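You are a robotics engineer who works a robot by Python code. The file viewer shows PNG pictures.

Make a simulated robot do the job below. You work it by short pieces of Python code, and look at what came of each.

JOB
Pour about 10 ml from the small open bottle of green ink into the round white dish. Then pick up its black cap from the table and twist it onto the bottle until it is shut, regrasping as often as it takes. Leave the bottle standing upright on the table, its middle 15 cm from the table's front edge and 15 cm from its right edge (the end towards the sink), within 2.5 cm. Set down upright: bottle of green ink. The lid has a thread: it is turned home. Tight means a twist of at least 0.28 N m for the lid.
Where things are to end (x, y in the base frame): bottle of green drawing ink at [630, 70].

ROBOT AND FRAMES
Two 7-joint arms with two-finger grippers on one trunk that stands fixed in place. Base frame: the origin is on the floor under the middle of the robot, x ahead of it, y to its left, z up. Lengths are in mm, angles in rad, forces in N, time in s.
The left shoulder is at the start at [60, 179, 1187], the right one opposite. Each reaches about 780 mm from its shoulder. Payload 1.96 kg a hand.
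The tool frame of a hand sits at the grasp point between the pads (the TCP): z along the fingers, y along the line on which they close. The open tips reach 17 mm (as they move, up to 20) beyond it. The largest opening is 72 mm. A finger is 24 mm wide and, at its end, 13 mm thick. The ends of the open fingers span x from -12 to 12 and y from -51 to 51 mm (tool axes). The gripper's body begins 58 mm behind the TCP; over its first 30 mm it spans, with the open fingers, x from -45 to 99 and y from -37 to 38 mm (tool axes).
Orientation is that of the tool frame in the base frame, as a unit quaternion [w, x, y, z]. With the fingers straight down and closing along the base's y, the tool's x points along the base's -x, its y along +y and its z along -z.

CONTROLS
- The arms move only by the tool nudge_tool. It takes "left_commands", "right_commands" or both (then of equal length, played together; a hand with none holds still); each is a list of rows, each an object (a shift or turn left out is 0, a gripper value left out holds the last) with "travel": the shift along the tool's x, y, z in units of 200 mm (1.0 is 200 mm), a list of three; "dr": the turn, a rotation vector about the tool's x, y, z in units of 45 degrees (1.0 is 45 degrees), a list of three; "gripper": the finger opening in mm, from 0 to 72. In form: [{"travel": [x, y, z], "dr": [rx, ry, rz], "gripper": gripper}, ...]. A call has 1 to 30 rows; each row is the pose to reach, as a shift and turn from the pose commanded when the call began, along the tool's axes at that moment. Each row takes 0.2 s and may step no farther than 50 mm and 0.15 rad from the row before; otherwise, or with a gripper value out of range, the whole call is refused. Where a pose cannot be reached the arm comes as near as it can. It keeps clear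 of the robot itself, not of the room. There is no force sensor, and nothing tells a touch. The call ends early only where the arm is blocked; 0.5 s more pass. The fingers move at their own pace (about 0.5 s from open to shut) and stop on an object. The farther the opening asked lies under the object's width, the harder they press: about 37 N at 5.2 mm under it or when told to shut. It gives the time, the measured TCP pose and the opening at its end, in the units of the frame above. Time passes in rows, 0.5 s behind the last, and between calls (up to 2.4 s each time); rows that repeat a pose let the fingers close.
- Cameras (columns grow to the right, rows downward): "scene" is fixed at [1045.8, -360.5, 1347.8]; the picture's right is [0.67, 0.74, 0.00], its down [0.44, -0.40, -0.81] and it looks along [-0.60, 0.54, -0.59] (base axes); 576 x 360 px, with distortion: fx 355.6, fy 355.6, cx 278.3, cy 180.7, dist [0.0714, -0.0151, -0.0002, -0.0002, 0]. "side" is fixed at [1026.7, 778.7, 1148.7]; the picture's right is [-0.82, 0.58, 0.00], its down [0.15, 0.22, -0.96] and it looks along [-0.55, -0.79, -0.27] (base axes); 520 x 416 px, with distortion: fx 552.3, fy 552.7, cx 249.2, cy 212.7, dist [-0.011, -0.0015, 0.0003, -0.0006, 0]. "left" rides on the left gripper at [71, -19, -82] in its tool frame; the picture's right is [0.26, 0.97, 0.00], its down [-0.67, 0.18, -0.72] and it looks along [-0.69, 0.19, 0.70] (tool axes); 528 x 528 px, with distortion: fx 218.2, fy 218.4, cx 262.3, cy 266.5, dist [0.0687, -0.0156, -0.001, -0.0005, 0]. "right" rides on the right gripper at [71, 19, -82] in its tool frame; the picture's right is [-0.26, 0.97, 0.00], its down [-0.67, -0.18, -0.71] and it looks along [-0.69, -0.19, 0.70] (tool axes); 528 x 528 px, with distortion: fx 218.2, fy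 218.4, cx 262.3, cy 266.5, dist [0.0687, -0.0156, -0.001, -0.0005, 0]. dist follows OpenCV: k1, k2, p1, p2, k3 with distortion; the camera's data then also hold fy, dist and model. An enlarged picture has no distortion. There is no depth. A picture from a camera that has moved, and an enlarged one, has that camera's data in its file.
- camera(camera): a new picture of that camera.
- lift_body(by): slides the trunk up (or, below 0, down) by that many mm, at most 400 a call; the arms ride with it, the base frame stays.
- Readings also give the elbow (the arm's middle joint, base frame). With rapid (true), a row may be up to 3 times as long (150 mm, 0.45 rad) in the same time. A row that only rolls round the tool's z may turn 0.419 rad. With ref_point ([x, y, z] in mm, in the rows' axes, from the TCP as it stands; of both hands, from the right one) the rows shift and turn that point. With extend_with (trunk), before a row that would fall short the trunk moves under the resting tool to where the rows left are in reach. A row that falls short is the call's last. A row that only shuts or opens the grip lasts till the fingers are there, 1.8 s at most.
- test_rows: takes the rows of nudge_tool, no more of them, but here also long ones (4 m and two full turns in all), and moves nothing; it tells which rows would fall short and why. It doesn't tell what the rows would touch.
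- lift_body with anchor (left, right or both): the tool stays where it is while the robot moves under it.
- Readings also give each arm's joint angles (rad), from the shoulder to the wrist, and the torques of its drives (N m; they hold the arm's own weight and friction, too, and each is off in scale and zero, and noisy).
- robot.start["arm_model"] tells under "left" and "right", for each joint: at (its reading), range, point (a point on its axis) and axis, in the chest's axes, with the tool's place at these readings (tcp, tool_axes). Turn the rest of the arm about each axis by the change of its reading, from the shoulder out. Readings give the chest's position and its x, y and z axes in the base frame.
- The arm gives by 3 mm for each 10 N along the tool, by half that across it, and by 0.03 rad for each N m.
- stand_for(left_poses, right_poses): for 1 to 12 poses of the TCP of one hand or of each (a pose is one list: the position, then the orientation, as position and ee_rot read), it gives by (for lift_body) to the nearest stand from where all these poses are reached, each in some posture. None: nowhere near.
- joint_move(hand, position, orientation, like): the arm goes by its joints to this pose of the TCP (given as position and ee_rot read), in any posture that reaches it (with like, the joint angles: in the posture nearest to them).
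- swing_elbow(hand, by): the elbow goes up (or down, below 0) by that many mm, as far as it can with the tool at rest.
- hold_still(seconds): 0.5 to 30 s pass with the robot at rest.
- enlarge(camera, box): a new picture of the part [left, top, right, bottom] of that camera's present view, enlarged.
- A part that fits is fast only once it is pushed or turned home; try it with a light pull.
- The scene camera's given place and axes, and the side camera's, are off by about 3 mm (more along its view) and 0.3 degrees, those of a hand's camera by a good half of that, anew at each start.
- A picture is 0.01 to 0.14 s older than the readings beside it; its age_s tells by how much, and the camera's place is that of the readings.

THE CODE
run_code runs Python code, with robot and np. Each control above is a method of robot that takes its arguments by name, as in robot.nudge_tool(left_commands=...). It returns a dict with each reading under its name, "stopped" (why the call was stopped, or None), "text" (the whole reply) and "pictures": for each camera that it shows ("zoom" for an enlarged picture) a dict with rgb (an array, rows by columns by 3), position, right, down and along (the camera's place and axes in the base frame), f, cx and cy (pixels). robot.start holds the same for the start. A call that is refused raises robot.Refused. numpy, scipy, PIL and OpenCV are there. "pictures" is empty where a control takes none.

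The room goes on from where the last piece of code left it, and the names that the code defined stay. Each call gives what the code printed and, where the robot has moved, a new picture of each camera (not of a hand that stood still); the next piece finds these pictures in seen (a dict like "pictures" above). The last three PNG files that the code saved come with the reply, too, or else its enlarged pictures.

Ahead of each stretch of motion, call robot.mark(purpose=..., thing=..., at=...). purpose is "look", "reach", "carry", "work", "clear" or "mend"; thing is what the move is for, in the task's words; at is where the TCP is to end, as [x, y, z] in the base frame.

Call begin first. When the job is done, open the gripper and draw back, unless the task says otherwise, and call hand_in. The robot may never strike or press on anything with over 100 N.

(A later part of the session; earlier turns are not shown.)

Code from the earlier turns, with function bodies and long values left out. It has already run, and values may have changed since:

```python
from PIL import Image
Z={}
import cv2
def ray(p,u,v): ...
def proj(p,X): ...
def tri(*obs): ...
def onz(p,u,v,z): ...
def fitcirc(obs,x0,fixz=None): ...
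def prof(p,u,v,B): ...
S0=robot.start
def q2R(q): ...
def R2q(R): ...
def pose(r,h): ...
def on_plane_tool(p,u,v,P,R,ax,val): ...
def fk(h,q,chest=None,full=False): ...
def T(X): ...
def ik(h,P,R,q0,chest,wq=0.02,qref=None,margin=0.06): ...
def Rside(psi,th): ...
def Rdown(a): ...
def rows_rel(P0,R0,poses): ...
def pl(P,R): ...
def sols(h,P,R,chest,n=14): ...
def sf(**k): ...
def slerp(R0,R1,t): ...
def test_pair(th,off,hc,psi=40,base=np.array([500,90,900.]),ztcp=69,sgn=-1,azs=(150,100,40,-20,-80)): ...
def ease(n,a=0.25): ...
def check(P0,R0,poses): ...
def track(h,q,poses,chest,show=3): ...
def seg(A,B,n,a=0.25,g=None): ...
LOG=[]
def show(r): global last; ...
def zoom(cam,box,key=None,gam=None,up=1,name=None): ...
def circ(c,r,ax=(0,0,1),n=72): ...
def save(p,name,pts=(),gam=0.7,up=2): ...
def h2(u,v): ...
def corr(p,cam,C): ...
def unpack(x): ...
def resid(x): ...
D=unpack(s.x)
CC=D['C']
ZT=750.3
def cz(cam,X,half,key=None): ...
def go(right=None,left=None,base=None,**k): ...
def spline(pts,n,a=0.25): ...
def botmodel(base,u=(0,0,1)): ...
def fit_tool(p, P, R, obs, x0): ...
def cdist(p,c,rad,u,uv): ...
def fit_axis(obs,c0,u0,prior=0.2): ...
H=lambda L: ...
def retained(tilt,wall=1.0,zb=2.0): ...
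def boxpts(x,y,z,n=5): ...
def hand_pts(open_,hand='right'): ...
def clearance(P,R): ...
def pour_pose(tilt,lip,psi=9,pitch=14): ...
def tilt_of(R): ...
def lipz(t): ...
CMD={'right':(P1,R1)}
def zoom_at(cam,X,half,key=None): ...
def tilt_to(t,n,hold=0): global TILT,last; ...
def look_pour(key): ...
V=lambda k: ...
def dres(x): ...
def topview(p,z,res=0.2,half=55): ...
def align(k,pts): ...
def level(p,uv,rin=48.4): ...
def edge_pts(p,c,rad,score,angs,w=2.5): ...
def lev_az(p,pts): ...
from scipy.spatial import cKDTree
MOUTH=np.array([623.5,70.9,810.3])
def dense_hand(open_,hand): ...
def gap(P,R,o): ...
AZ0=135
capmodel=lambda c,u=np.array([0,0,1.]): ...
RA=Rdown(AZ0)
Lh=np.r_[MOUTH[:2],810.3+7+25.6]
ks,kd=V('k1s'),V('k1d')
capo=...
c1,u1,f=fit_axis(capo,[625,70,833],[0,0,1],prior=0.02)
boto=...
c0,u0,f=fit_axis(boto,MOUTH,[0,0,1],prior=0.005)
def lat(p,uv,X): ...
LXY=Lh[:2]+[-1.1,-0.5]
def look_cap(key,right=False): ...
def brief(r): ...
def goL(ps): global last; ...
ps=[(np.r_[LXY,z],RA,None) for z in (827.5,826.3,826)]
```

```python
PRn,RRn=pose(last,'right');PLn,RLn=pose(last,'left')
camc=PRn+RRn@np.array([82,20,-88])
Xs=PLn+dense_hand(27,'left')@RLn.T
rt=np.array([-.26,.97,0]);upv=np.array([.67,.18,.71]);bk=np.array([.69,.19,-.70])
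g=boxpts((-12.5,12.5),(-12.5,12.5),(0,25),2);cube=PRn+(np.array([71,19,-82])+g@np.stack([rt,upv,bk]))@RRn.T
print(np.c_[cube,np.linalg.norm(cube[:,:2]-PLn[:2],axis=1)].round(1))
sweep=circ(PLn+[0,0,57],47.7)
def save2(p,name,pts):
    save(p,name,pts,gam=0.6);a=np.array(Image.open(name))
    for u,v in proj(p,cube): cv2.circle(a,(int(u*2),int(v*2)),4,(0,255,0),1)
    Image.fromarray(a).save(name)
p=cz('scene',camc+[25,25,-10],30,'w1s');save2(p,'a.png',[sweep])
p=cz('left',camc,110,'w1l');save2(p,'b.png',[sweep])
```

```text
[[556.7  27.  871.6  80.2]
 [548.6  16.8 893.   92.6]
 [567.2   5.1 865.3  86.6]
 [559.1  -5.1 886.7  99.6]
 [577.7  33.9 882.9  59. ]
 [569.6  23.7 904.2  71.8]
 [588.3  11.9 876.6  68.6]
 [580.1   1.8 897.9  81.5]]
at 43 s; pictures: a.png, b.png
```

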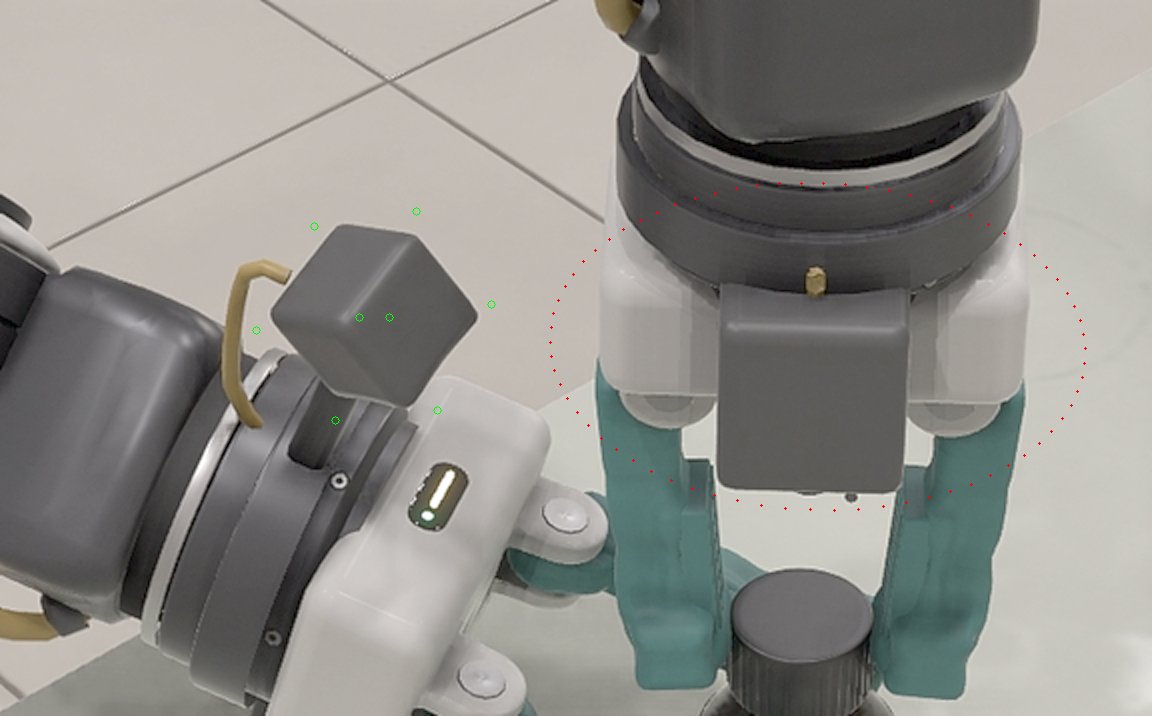

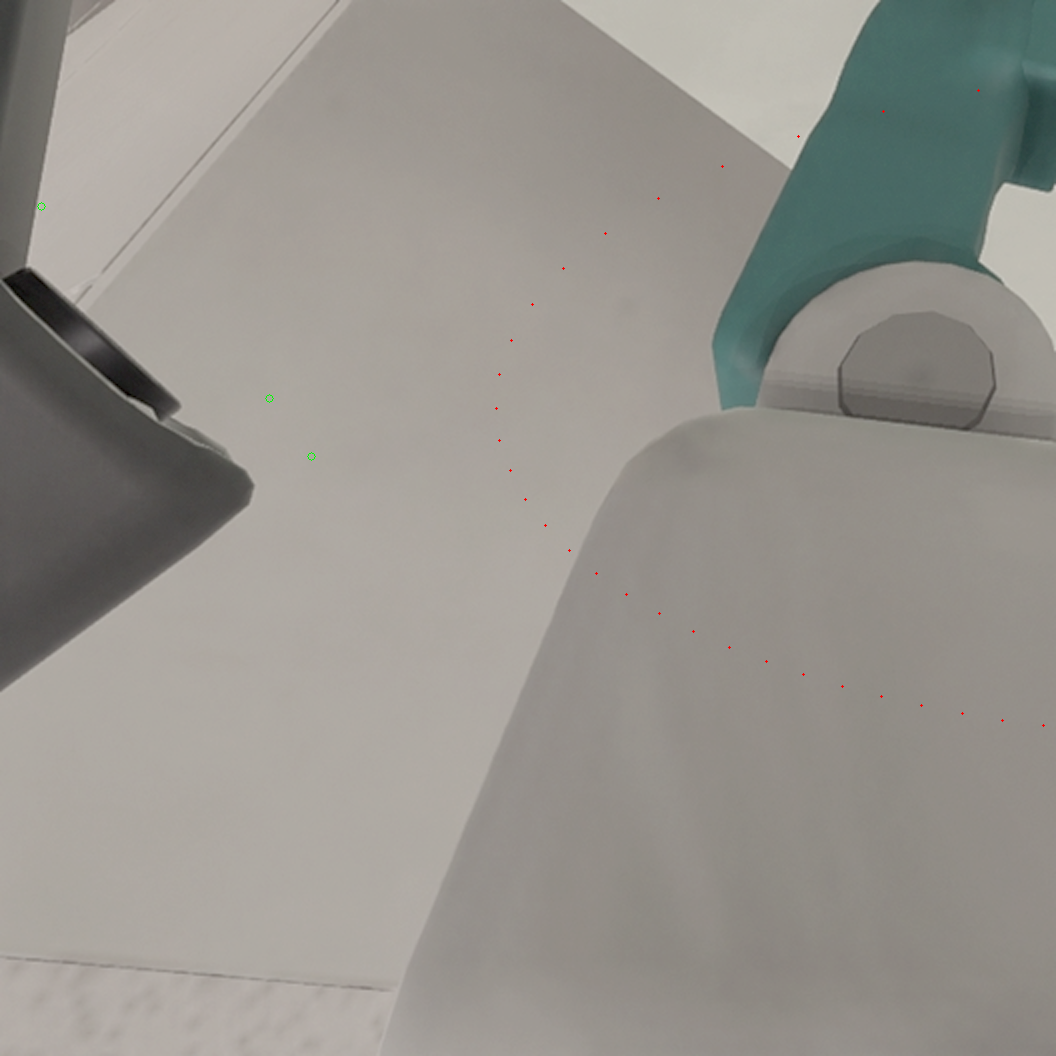

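```python
ECC=np.array([1.0,0,0]);AXIS=(np.r_[LXY,0]+RA@ECC)[:2]+[0.4,0];AZ=AZ0;ZL=826.0
def twist_rows(seq):
    # seq: (az, z, gripper); rotation is kept unwrapped
    P0,R0=CMD['left'];rows=[]
    for az,z,g in seq:
        R=Rdown(az);P=np.r_[AXIS,z]-R@ECC
        row={'travel':(R0.T@(P-P0)/200).tolist(),'dr':[0,0,float((AZ-az)/45)]}
        if g is not None: row['gripper']=float(g)
        rows.append(row)
    return rows,(P,R)
def twist(seq):
    global last,AZ,ZL
    rows,end=twist_rows(seq)
    r=robot.nudge_tool(left_commands=rows);last=r;LOG.append({k:v for k,v in r.items() if k!='pictures'})
    CMD['left']=end;AZ,ZL=seq[-1][:2];brief(r);return r
def stroke(a1,n,pitch=2.5,a=0.2):
    return [(AZ+(a1-AZ)*s,ZL+pitch*(a1-AZ)*s/360,None) for s in ease(n,a)]
robot.mark(purpose='work',thing='twist the black cap onto the bottle',at=[float(x) for x in np.r_[AXIS,825]])
try:
    r=twist(stroke(15,10))
except robot.Refused as e:
    print('refused:',e);r=twist(stroke(15,17,a=0.15))
look_cap('k4',right=True)
```

```text
t 45.4 stop None L [622.2  70.  825.6] az 15.06 grip 27.2 37.6 
  tauL [-0.6, -22.02, 3.07, -5.19, 0.07, -0.14, -0.07] q7 0.698 
  tauR [0.94, -13.75, 3.96, -3.19, -0.04, -0.27, -0.1] R [614.7, 65.6, 783.4] [-0.156, 0.772, 0.205, 0.581]
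at 45 s; pictures: scene, left, side, b.png, c.png, a.png
```

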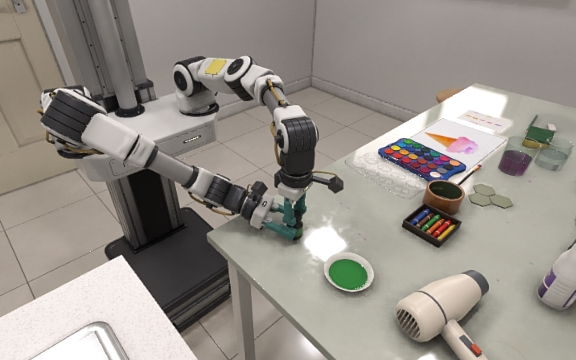

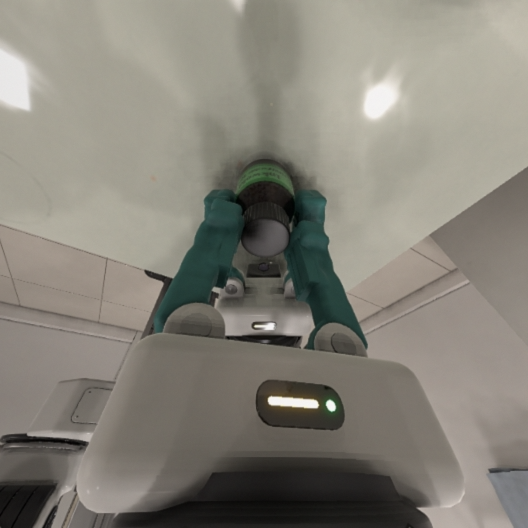

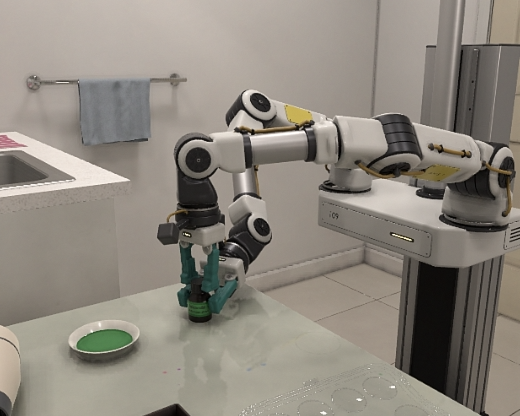

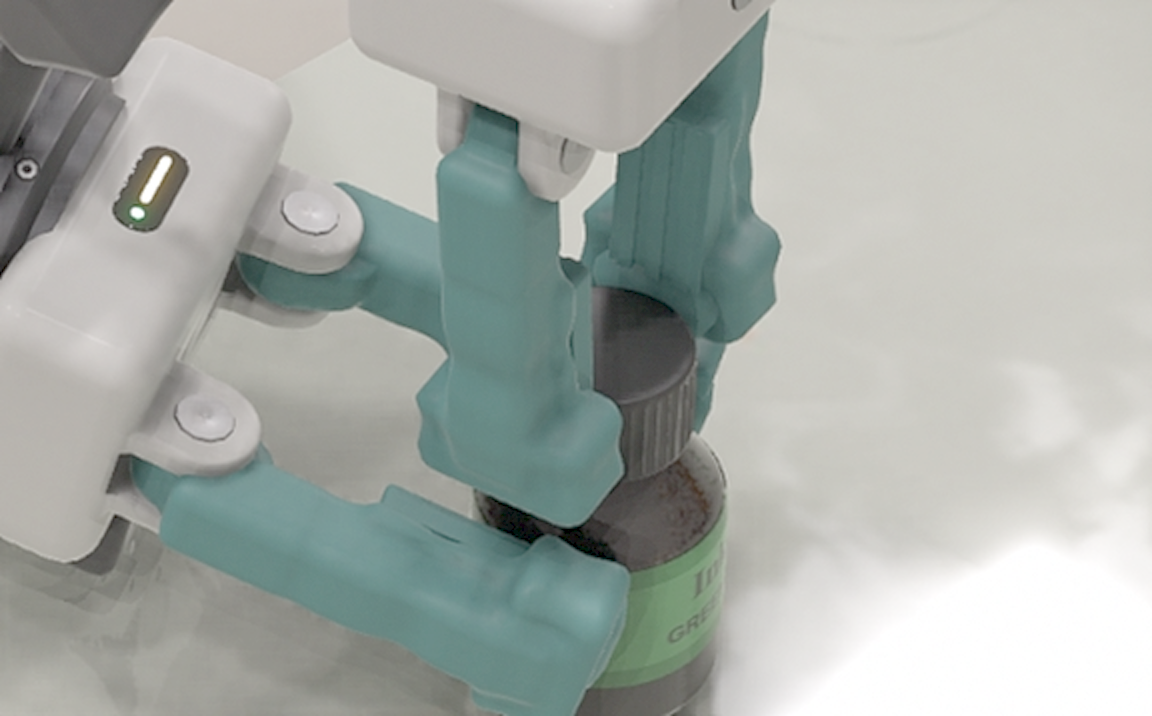

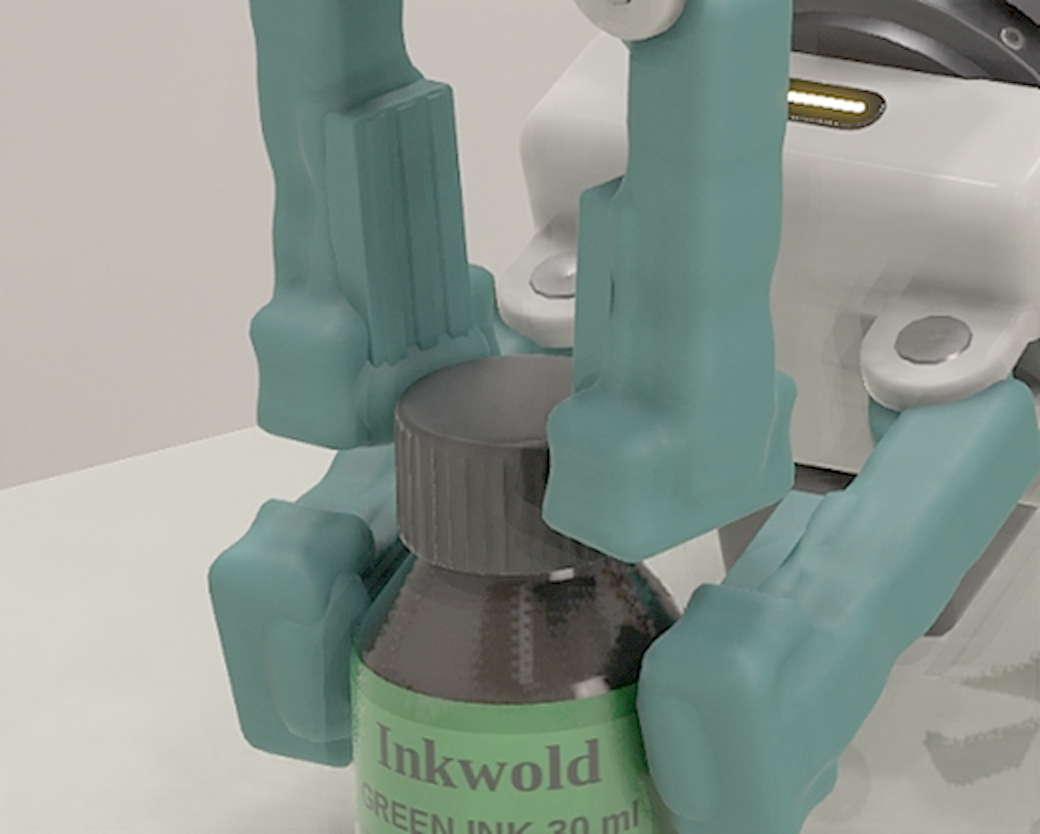

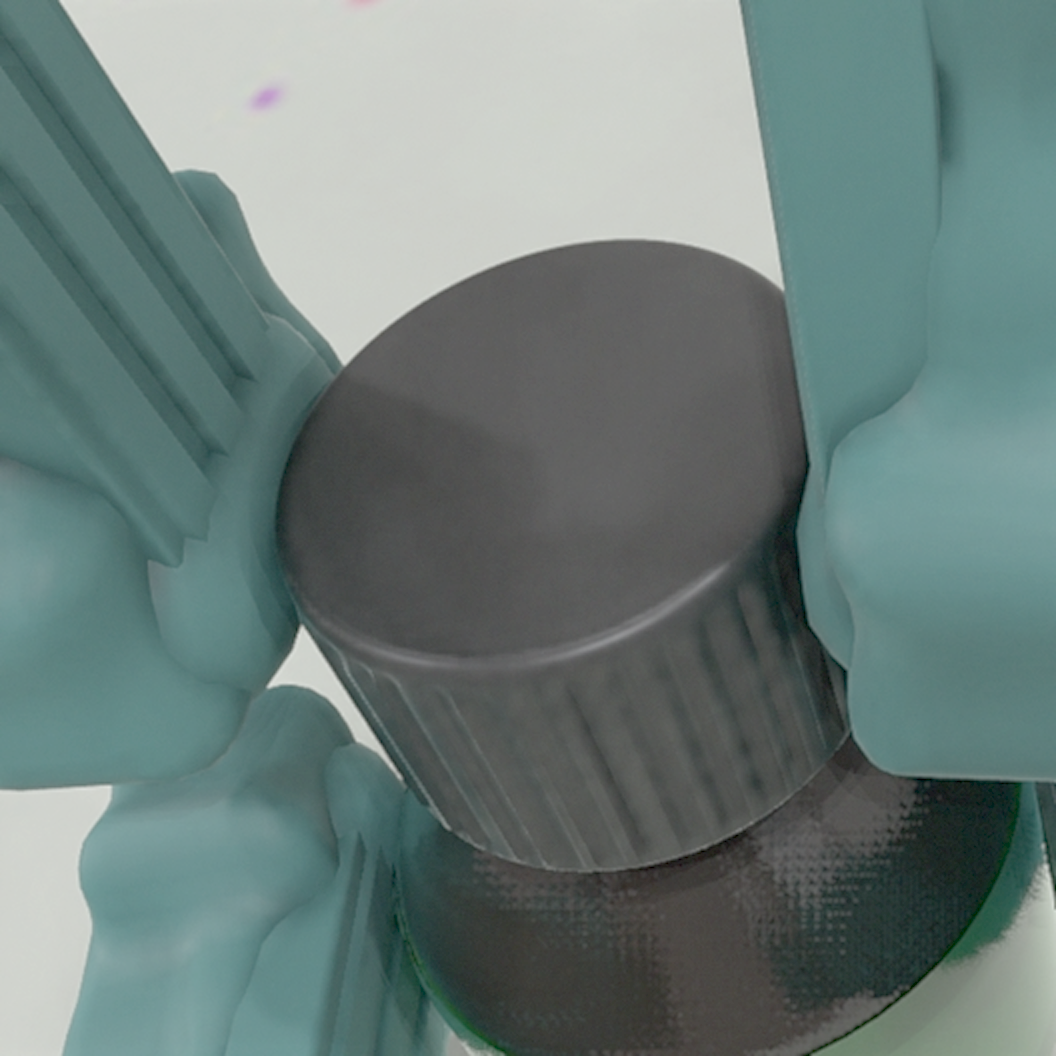

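```python
print([gap(np.r_[AXIS,824.4],Rdown(a),27) for a in (-90,-100,-105,-110,-115)])
r=twist(stroke(-103,10))
look_cap('k5')
```

```text
[(8.3, [-4.0, 27.0, 20.0]), (8.4, [4.0, 27.0, 20.0]), (8.2, [4.0, 27.0, 20.0]), (7.9, [8.0, 27.0, 20.0]), (7.5, [12.0, 27.0, 20.0])]
t 47.6 stop None L [623.8  71.8 824.5] az -103.23 grip 27.2 37.6 
  tauL [-0.55, -21.77, 3.51, -3.62, 0.16, -0.51, -0.11] q7 -1.33 
  tauR [1.15, -13.6, 3.83, -3.62, 0.05, -0.26, -0.02] R [614.5, 65.5, 783.4] [-0.156, 0.77, 0.205, 0.584]
at 48 s; pictures: scene, left, side, a.png, b.png, c.png
```

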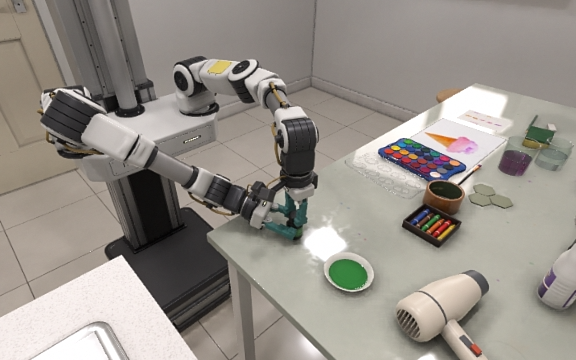

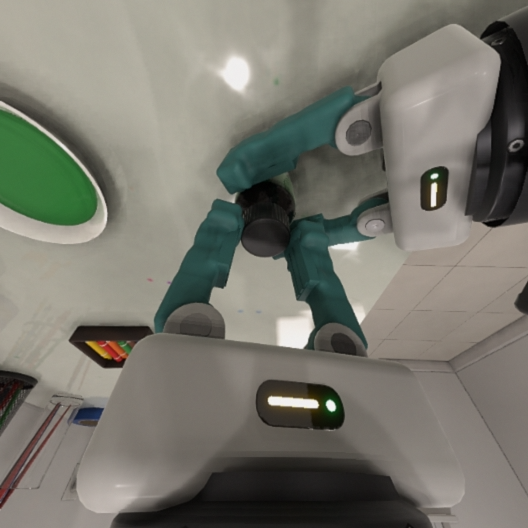

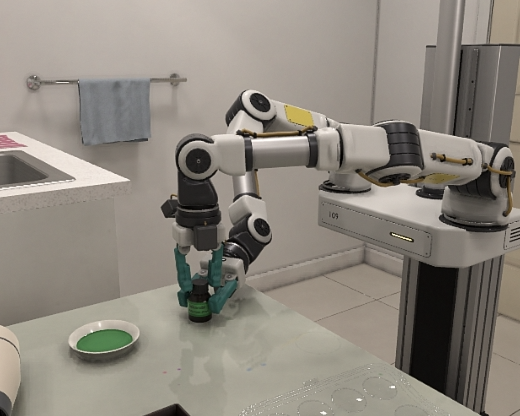

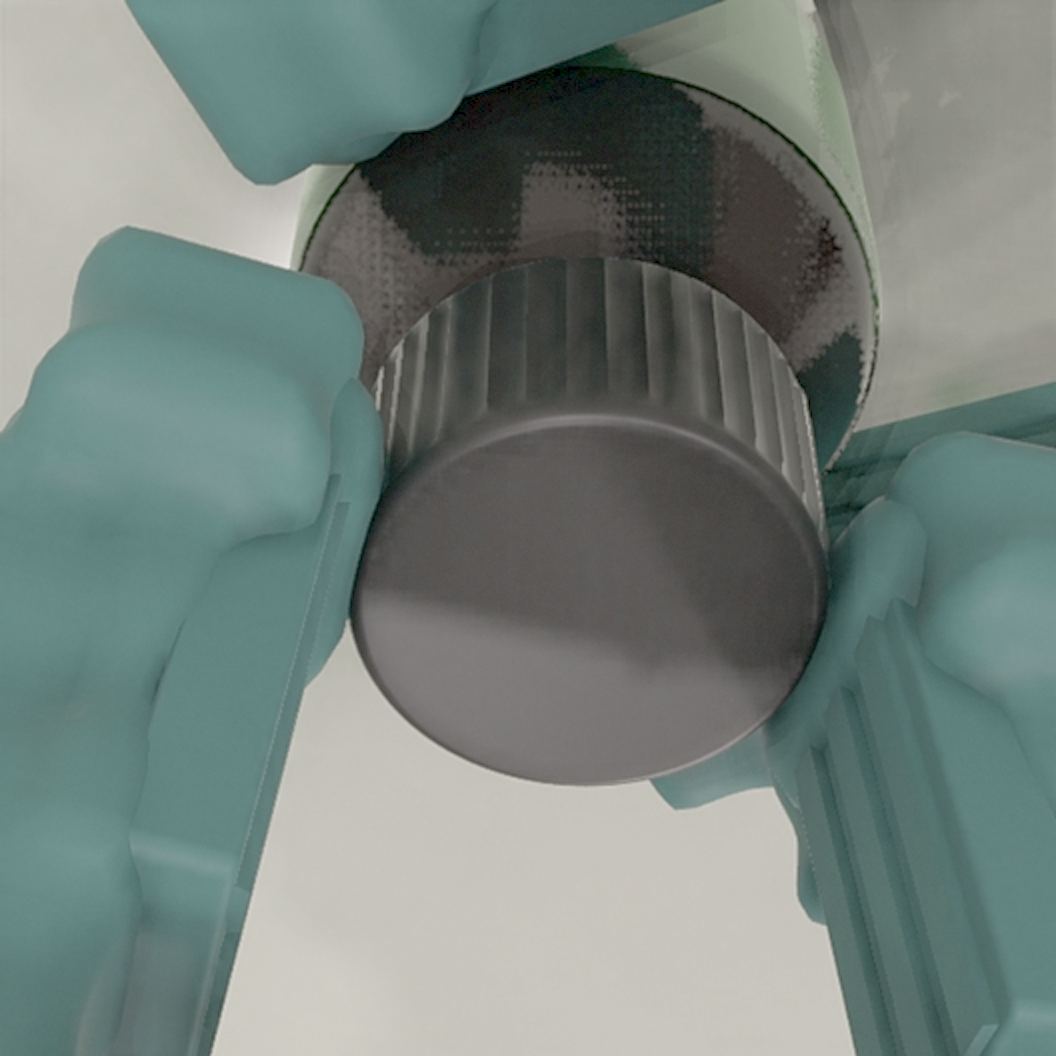

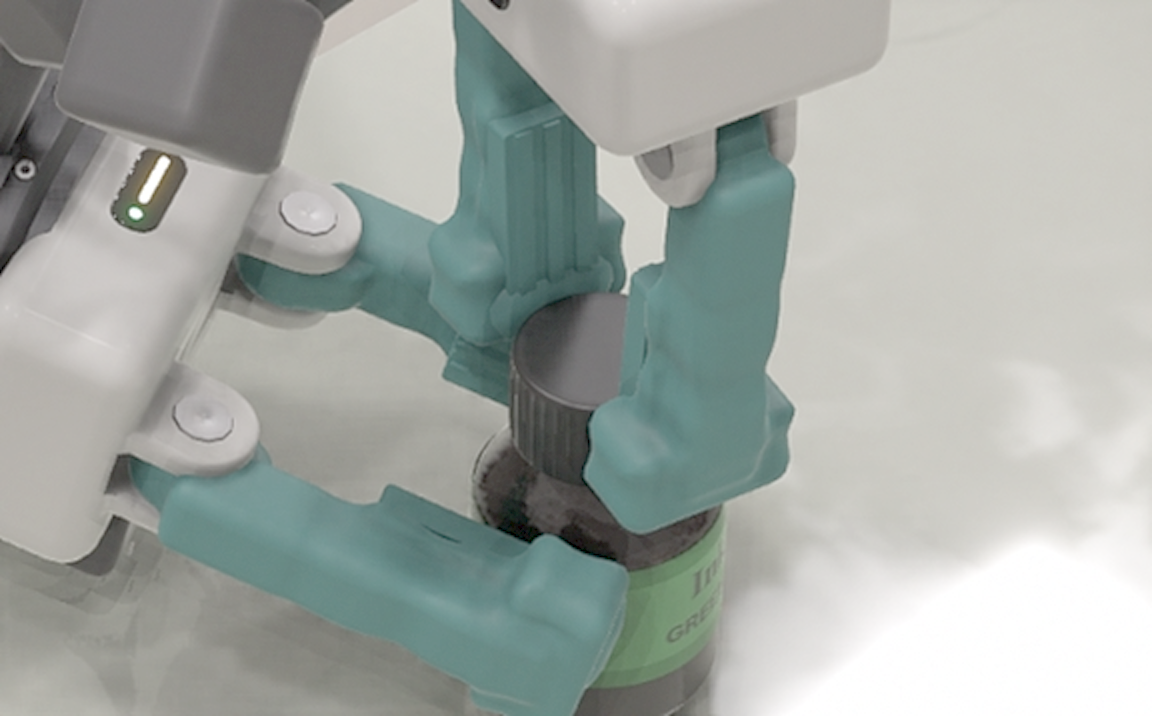

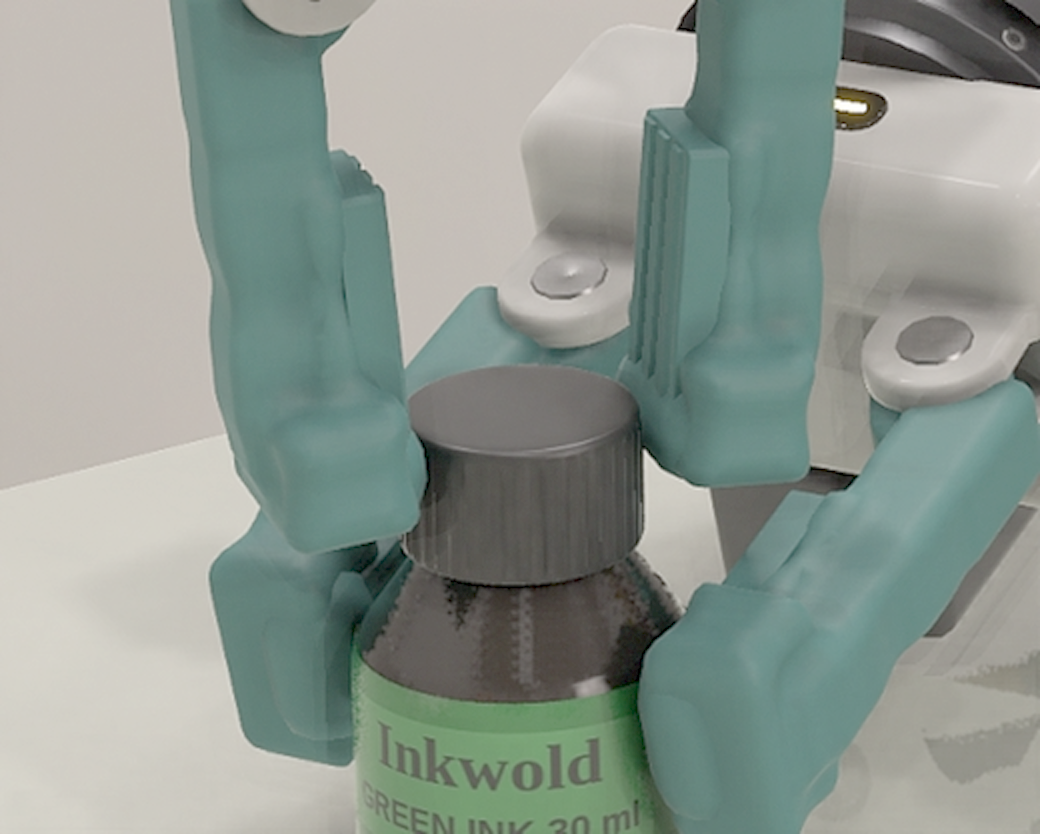

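```python
AXIS=AXIS+[0.3,-0.3]
a0,z0=AZ,ZL
seq=[(a0,z0,37)]+[(a0+(100-a0)*s,z0+(823.2-z0)*s,37) for s in ease(12,0.22)]+[(100,823.2,37),(100,823.2,18),(100,823.2,18)]
seq+=[(100-50*s,823.2-0.45*s,18) for s in ease(6,0.3)]
rows,_=twist_rows(seq);rows[0]={'gripper':37.0}
print(np.max(np.abs(np.diff([0]+[r_.get('dr',[0,0,0])[2] for r_ in rows])))*np.pi/4)
robot.mark(purpose='work',thing='twist the black cap onto the bottle',at=[float(x) for x in np.r_[AXIS,823]])
r=robot.nudge_tool(left_commands=rows);last=r;LOG.append({k:v for k,v in r.items() if k!='pictures'})
CMD['left']=_;AZ,ZL=seq[-1][:2];brief(r)
look_cap('k6',right=True)
```

```text
0.3785276048662921
t 53.6 stop None L [623.3  68.2 823.1] az 51.29 grip 27.2 37.6 
  tauL [-0.14, -21.19, 2.58, -4.19, -0.17, 0.13, -0.62] q7 1.323 
  tauR [0.87, -12.7, 3.75, -2.47, -0.53, 0.02, -0.24] R [616.0, 65.5, 784.0] [-0.153, 0.773, 0.198, 0.584]
at 54 s; pictures: scene, left, side, b.png, c.png, a.png
```

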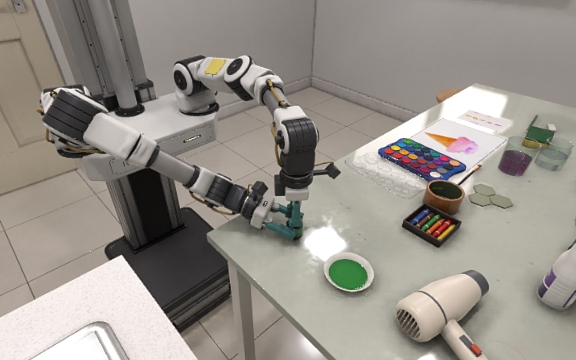

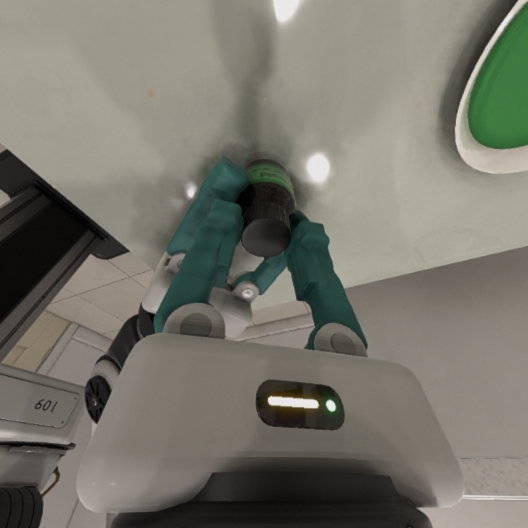

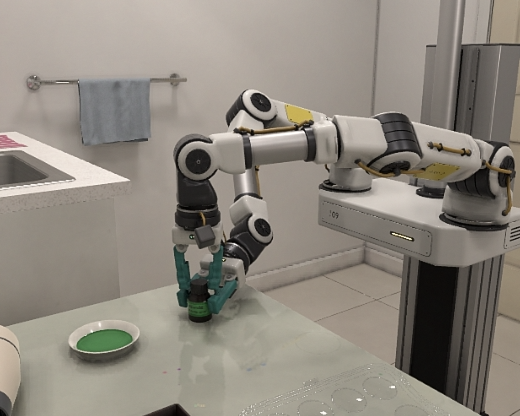

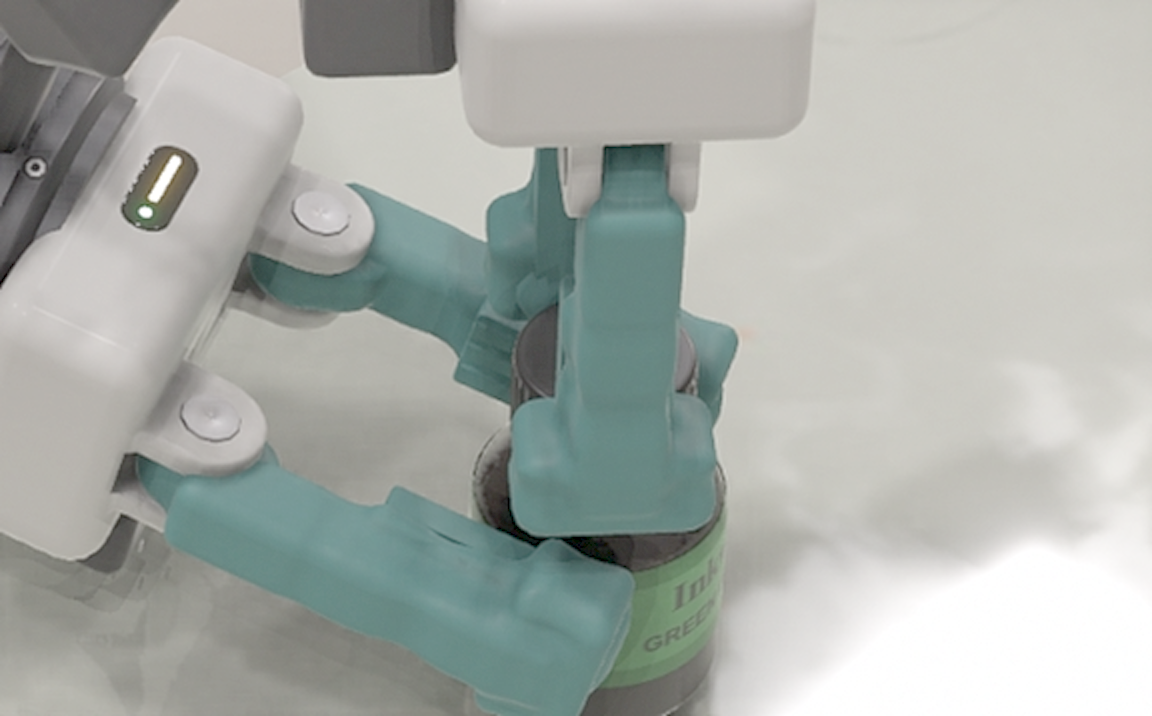

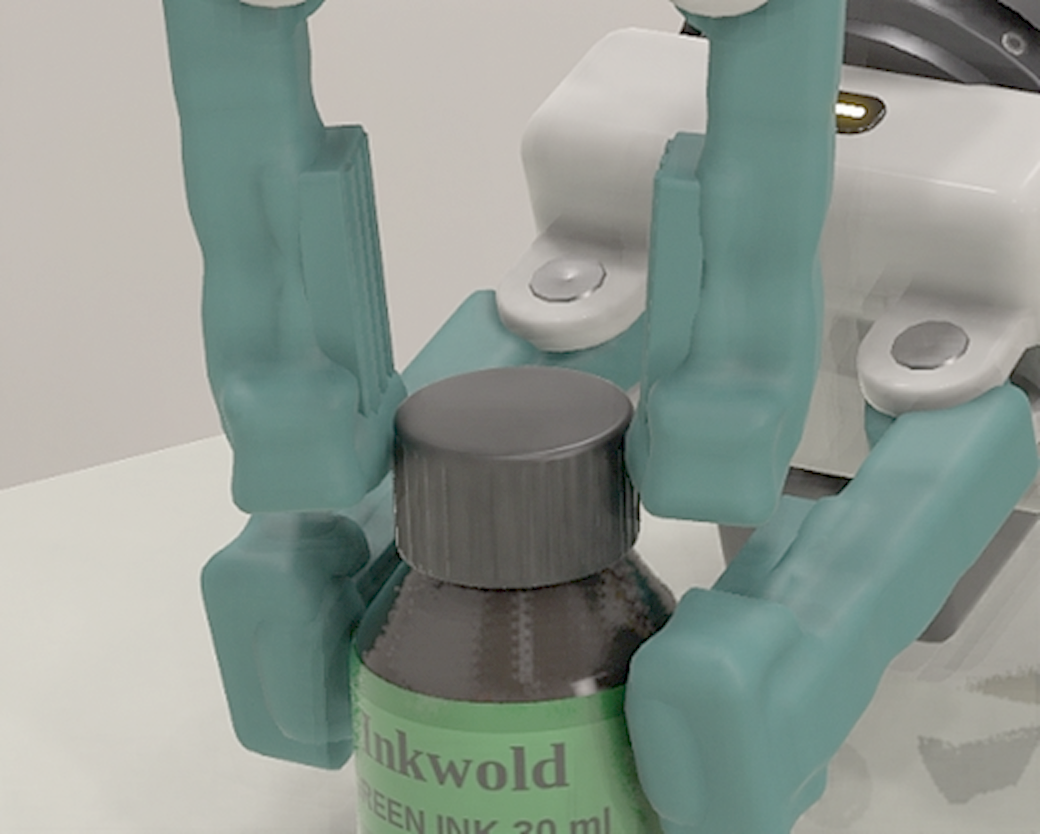

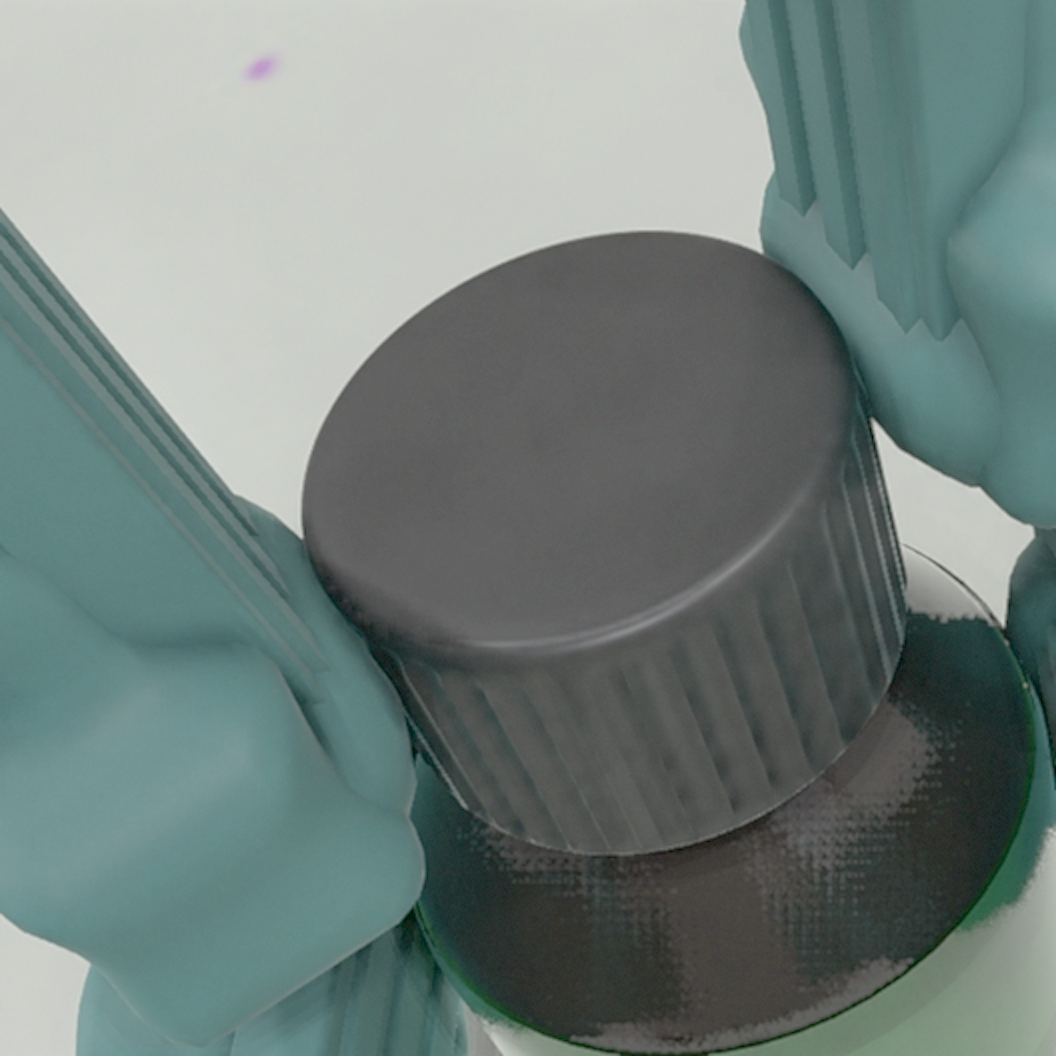

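```python
PL0,RL0=CMD['left'];PR0,RR0=CMD['right']
Lend=PL0+[-45,55,105];Rend=PR0-85*RR0[:,2]+[0,0,25]
lp,_=spline([PL0,PL0+[0,0,25],PL0+[-8,9,62],Lend],12,0.3)
rp,_=spline([PR0,PR0-30*RR0[:,2]+[0,0,2],Rend],9,0.35)
left=[(PL0,RL0,44)]*4+[(p,RL0,44+min(28,max(0,(p[2]-PL0[2]-15))*0.6)) for p in lp]+[(Lend,RL0,72)]*2
right=[(PR0,RR0,None)]*5+[(PR0,RR0,60)]*4+[(p,RR0,60+1.3*i) for i,p in enumerate(rp)]
print(len(left),len(right))
gs=[]
for (a,Ra_,ga),(b,Rb_,gb) in zip(left,right):
    gs.append(round(float(cKDTree(b+dense_hand(gb or 38,'right')@Rb_.T).query(a+dense_hand(ga,'left')@Ra_.T)[0].min()),1))
print(gs)
t=robot.test_rows(left_commands=rows_rel(PL0,RL0,left),right_commands=rows_rel(PR0,RR0,right))['text'];print(t)
assert t.startswith('every') and min(gs)>3
robot.mark(purpose='clear',thing='bottle of green ink',at=[float(x) for x in Lend])
r=go(right=right,left=left,base=CMD)
B=np.array([623.3,70.3,785])
p=cz('scene',B,26,'z1s');save(p,'a.png',botmodel([623.3,70.3,ZT]),gam=0.55)
p=cz('side',B,34,'z1d');save(p,'b.png',botmodel([623.3,70.3,ZT]),gam=0.55)
p=cz('right',B,55,'z1r');save(p,'c.png',gam=0.55)
```

```text
18 18
[6.8, 6.8, 6.8, 6.8, 9.0, 12.3, 18.2, 26.4, 36.6, 49.2, 62.1, 73.9, 88.6, 97.1, 94.6, 92.8, 92.1, 92.1]
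every row is in reach
right rows (18, np.float64(16.4), 0)
left rows (18, np.float64(16.5), 0)
time: 58.7
left_position: [576.4, 125.9, 928.2]
left_ee_rot: [0.001, 0.906, 0.423, -0.001]
left_grip_width: 72.0
left_joint angles: [0.38, 0.911, 1.016, 1.016, 2.407, -1.538, 1.302]
left_joint torques: [-0.3, -18.68, 3.43, -6.11, 0.04, -0.03, -0.03]
left_elbow: [277.5, 235.5, 1104.2]
right_position: [544.5, 24.8, 831.6]
right_ee_rot: [-0.158, 0.772, 0.207, 0.58]
right_grip_width: 70.4
right_joint angles: [0.503, 0.904, 0.92, 2.103, -0.124, -0.757, 2.491]
right_joint torques: [0.35, -11.47, 4.6, -3.61, -0.47, -0.74, -0.08]
right_elbow: [269.9, -261.7, 1104.8]
left joints allow a turn about the tool's z of: [4.363, -1.745]
right joints allow a turn about the tool's z of: [2.269, -6.283]
trunk travel left (down, up): [-497.0, 493.0]
chest position: [3.3, 0.4, 951.3]
chest axes: [[1.0, 0.0, -0.0025], [0.0, 1.0, -0.0001], [0.0025, 0.0001, 1.0]]
right err [ 1.3 -0.5  0.7] [0.09 0.29 0.19]
left err [-0.4  0.9  0.5] [-0.15  0.06  0.05]
at 59 s; pictures: scene, right, left, side, a.png, b.png, c.png
```

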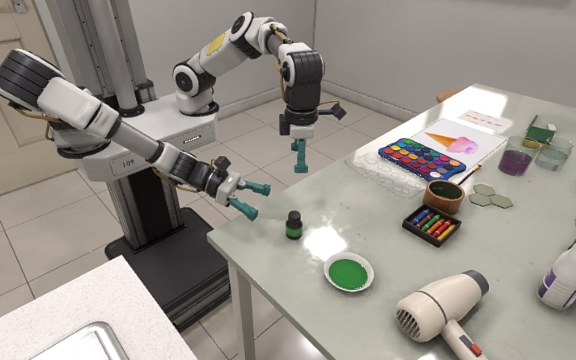

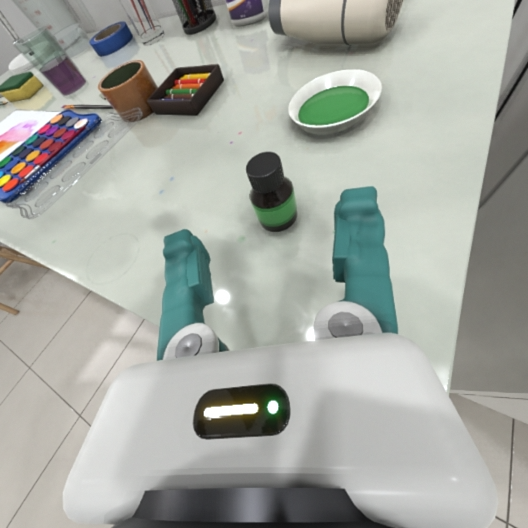

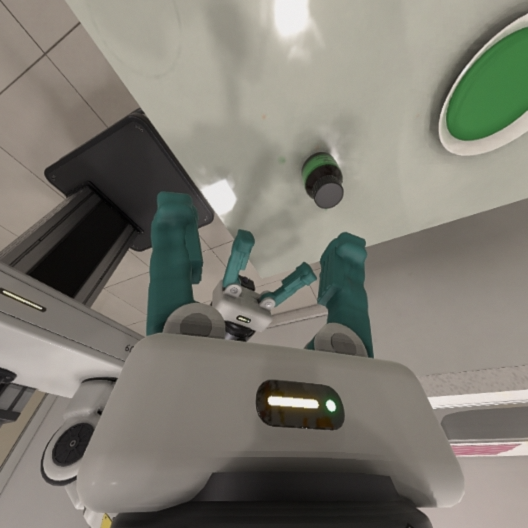

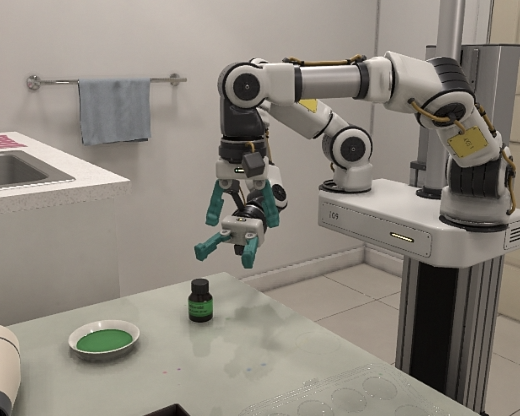

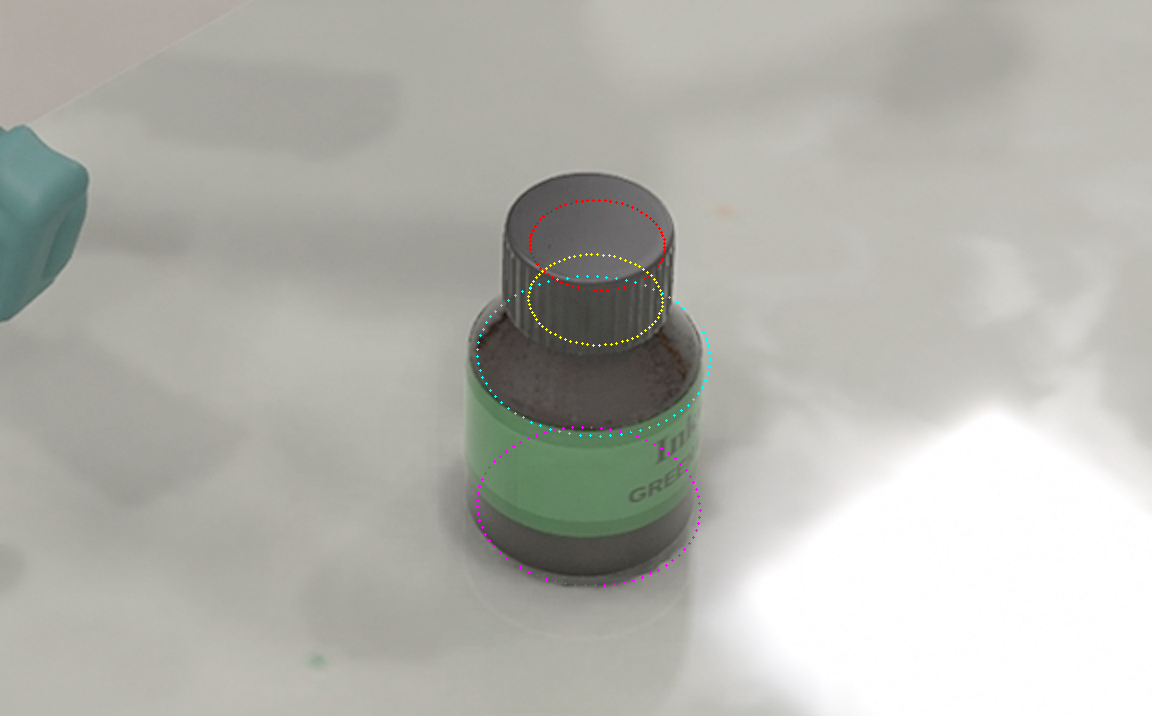

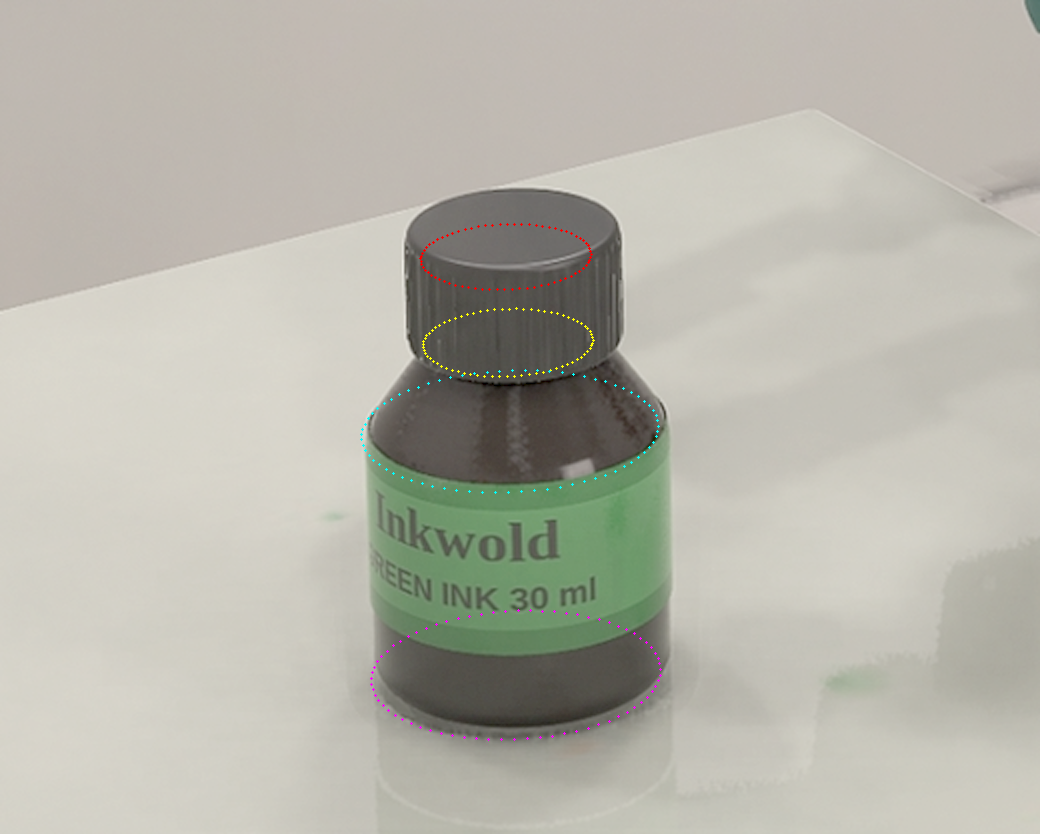

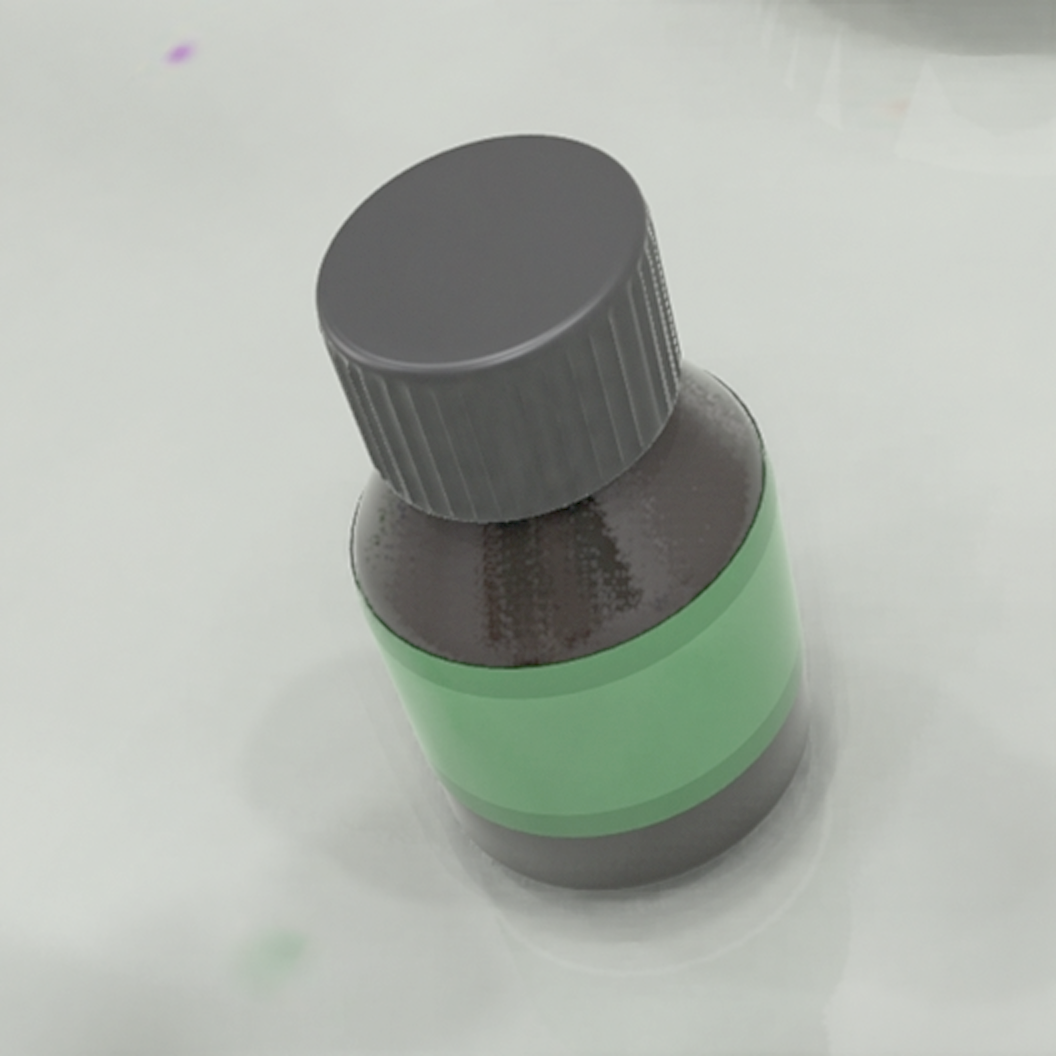

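```python
X,e=tri((V('z1s'),*h2(590,228)),(V('z1d'),*h2(513,227)));print('cap top',X,e,'off target',np.linalg.norm(X[:2]-[630,70]))
print('spot now',onz(V('z1s'),*h2(317,661),ZT),'spot at start',onz(corr(Z['l1'],'left',CC),10,146,ZT))
print('other spot now',onz(V('z1d'),*h2(850,681),ZT),'at start',D['g2'])
a=S0['pictures']['scene']['rgb'];b=robot.camera(camera='scene')['pictures']['scene']['rgb']
Image.fromarray(np.hstack([a[80:,200:],b[80:,200:]])).resize((1504,560),Image.LANCZOS).save('a.png')
```

```text
cap top [621.993  69.727 813.364] [0.2, 0.2] off target 8.011768607818366
spot now [618.808  12.409 750.3  ] spot at start [618.455  12.397 750.3  ]
other spot now [587.837  96.575 750.3  ] at start [587.399  96.709 750.306]
at 59 s; pictures: a.png
```

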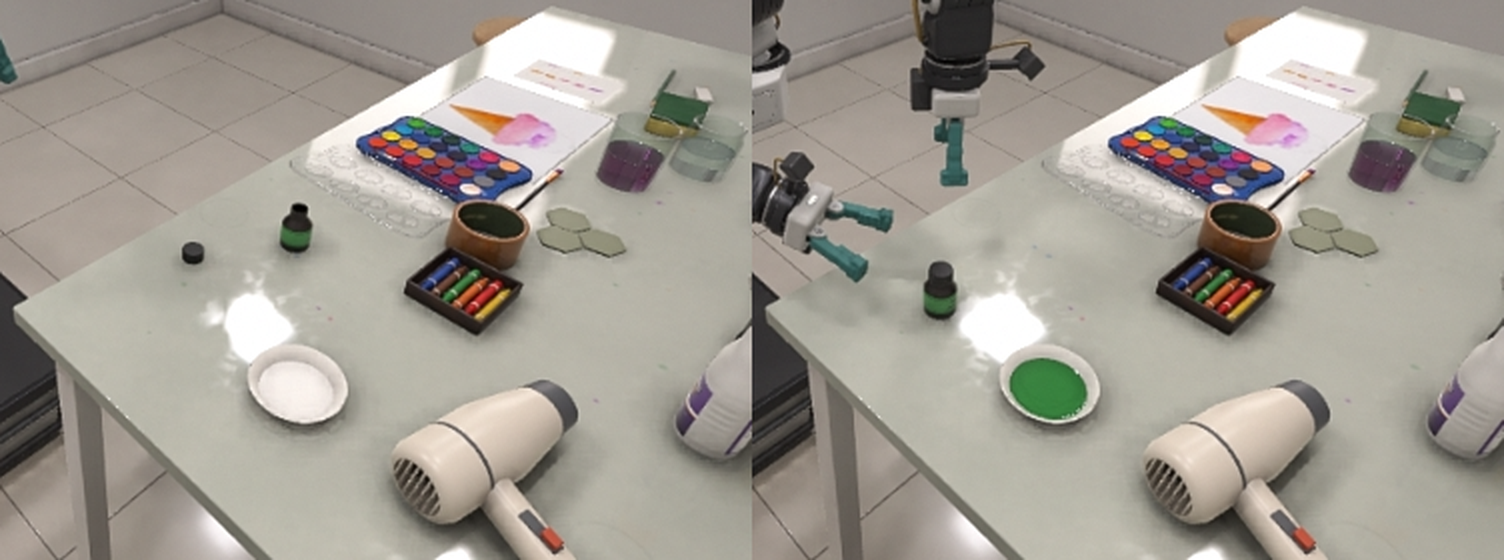

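Request:
hand_in()

```text
Handed in.
```

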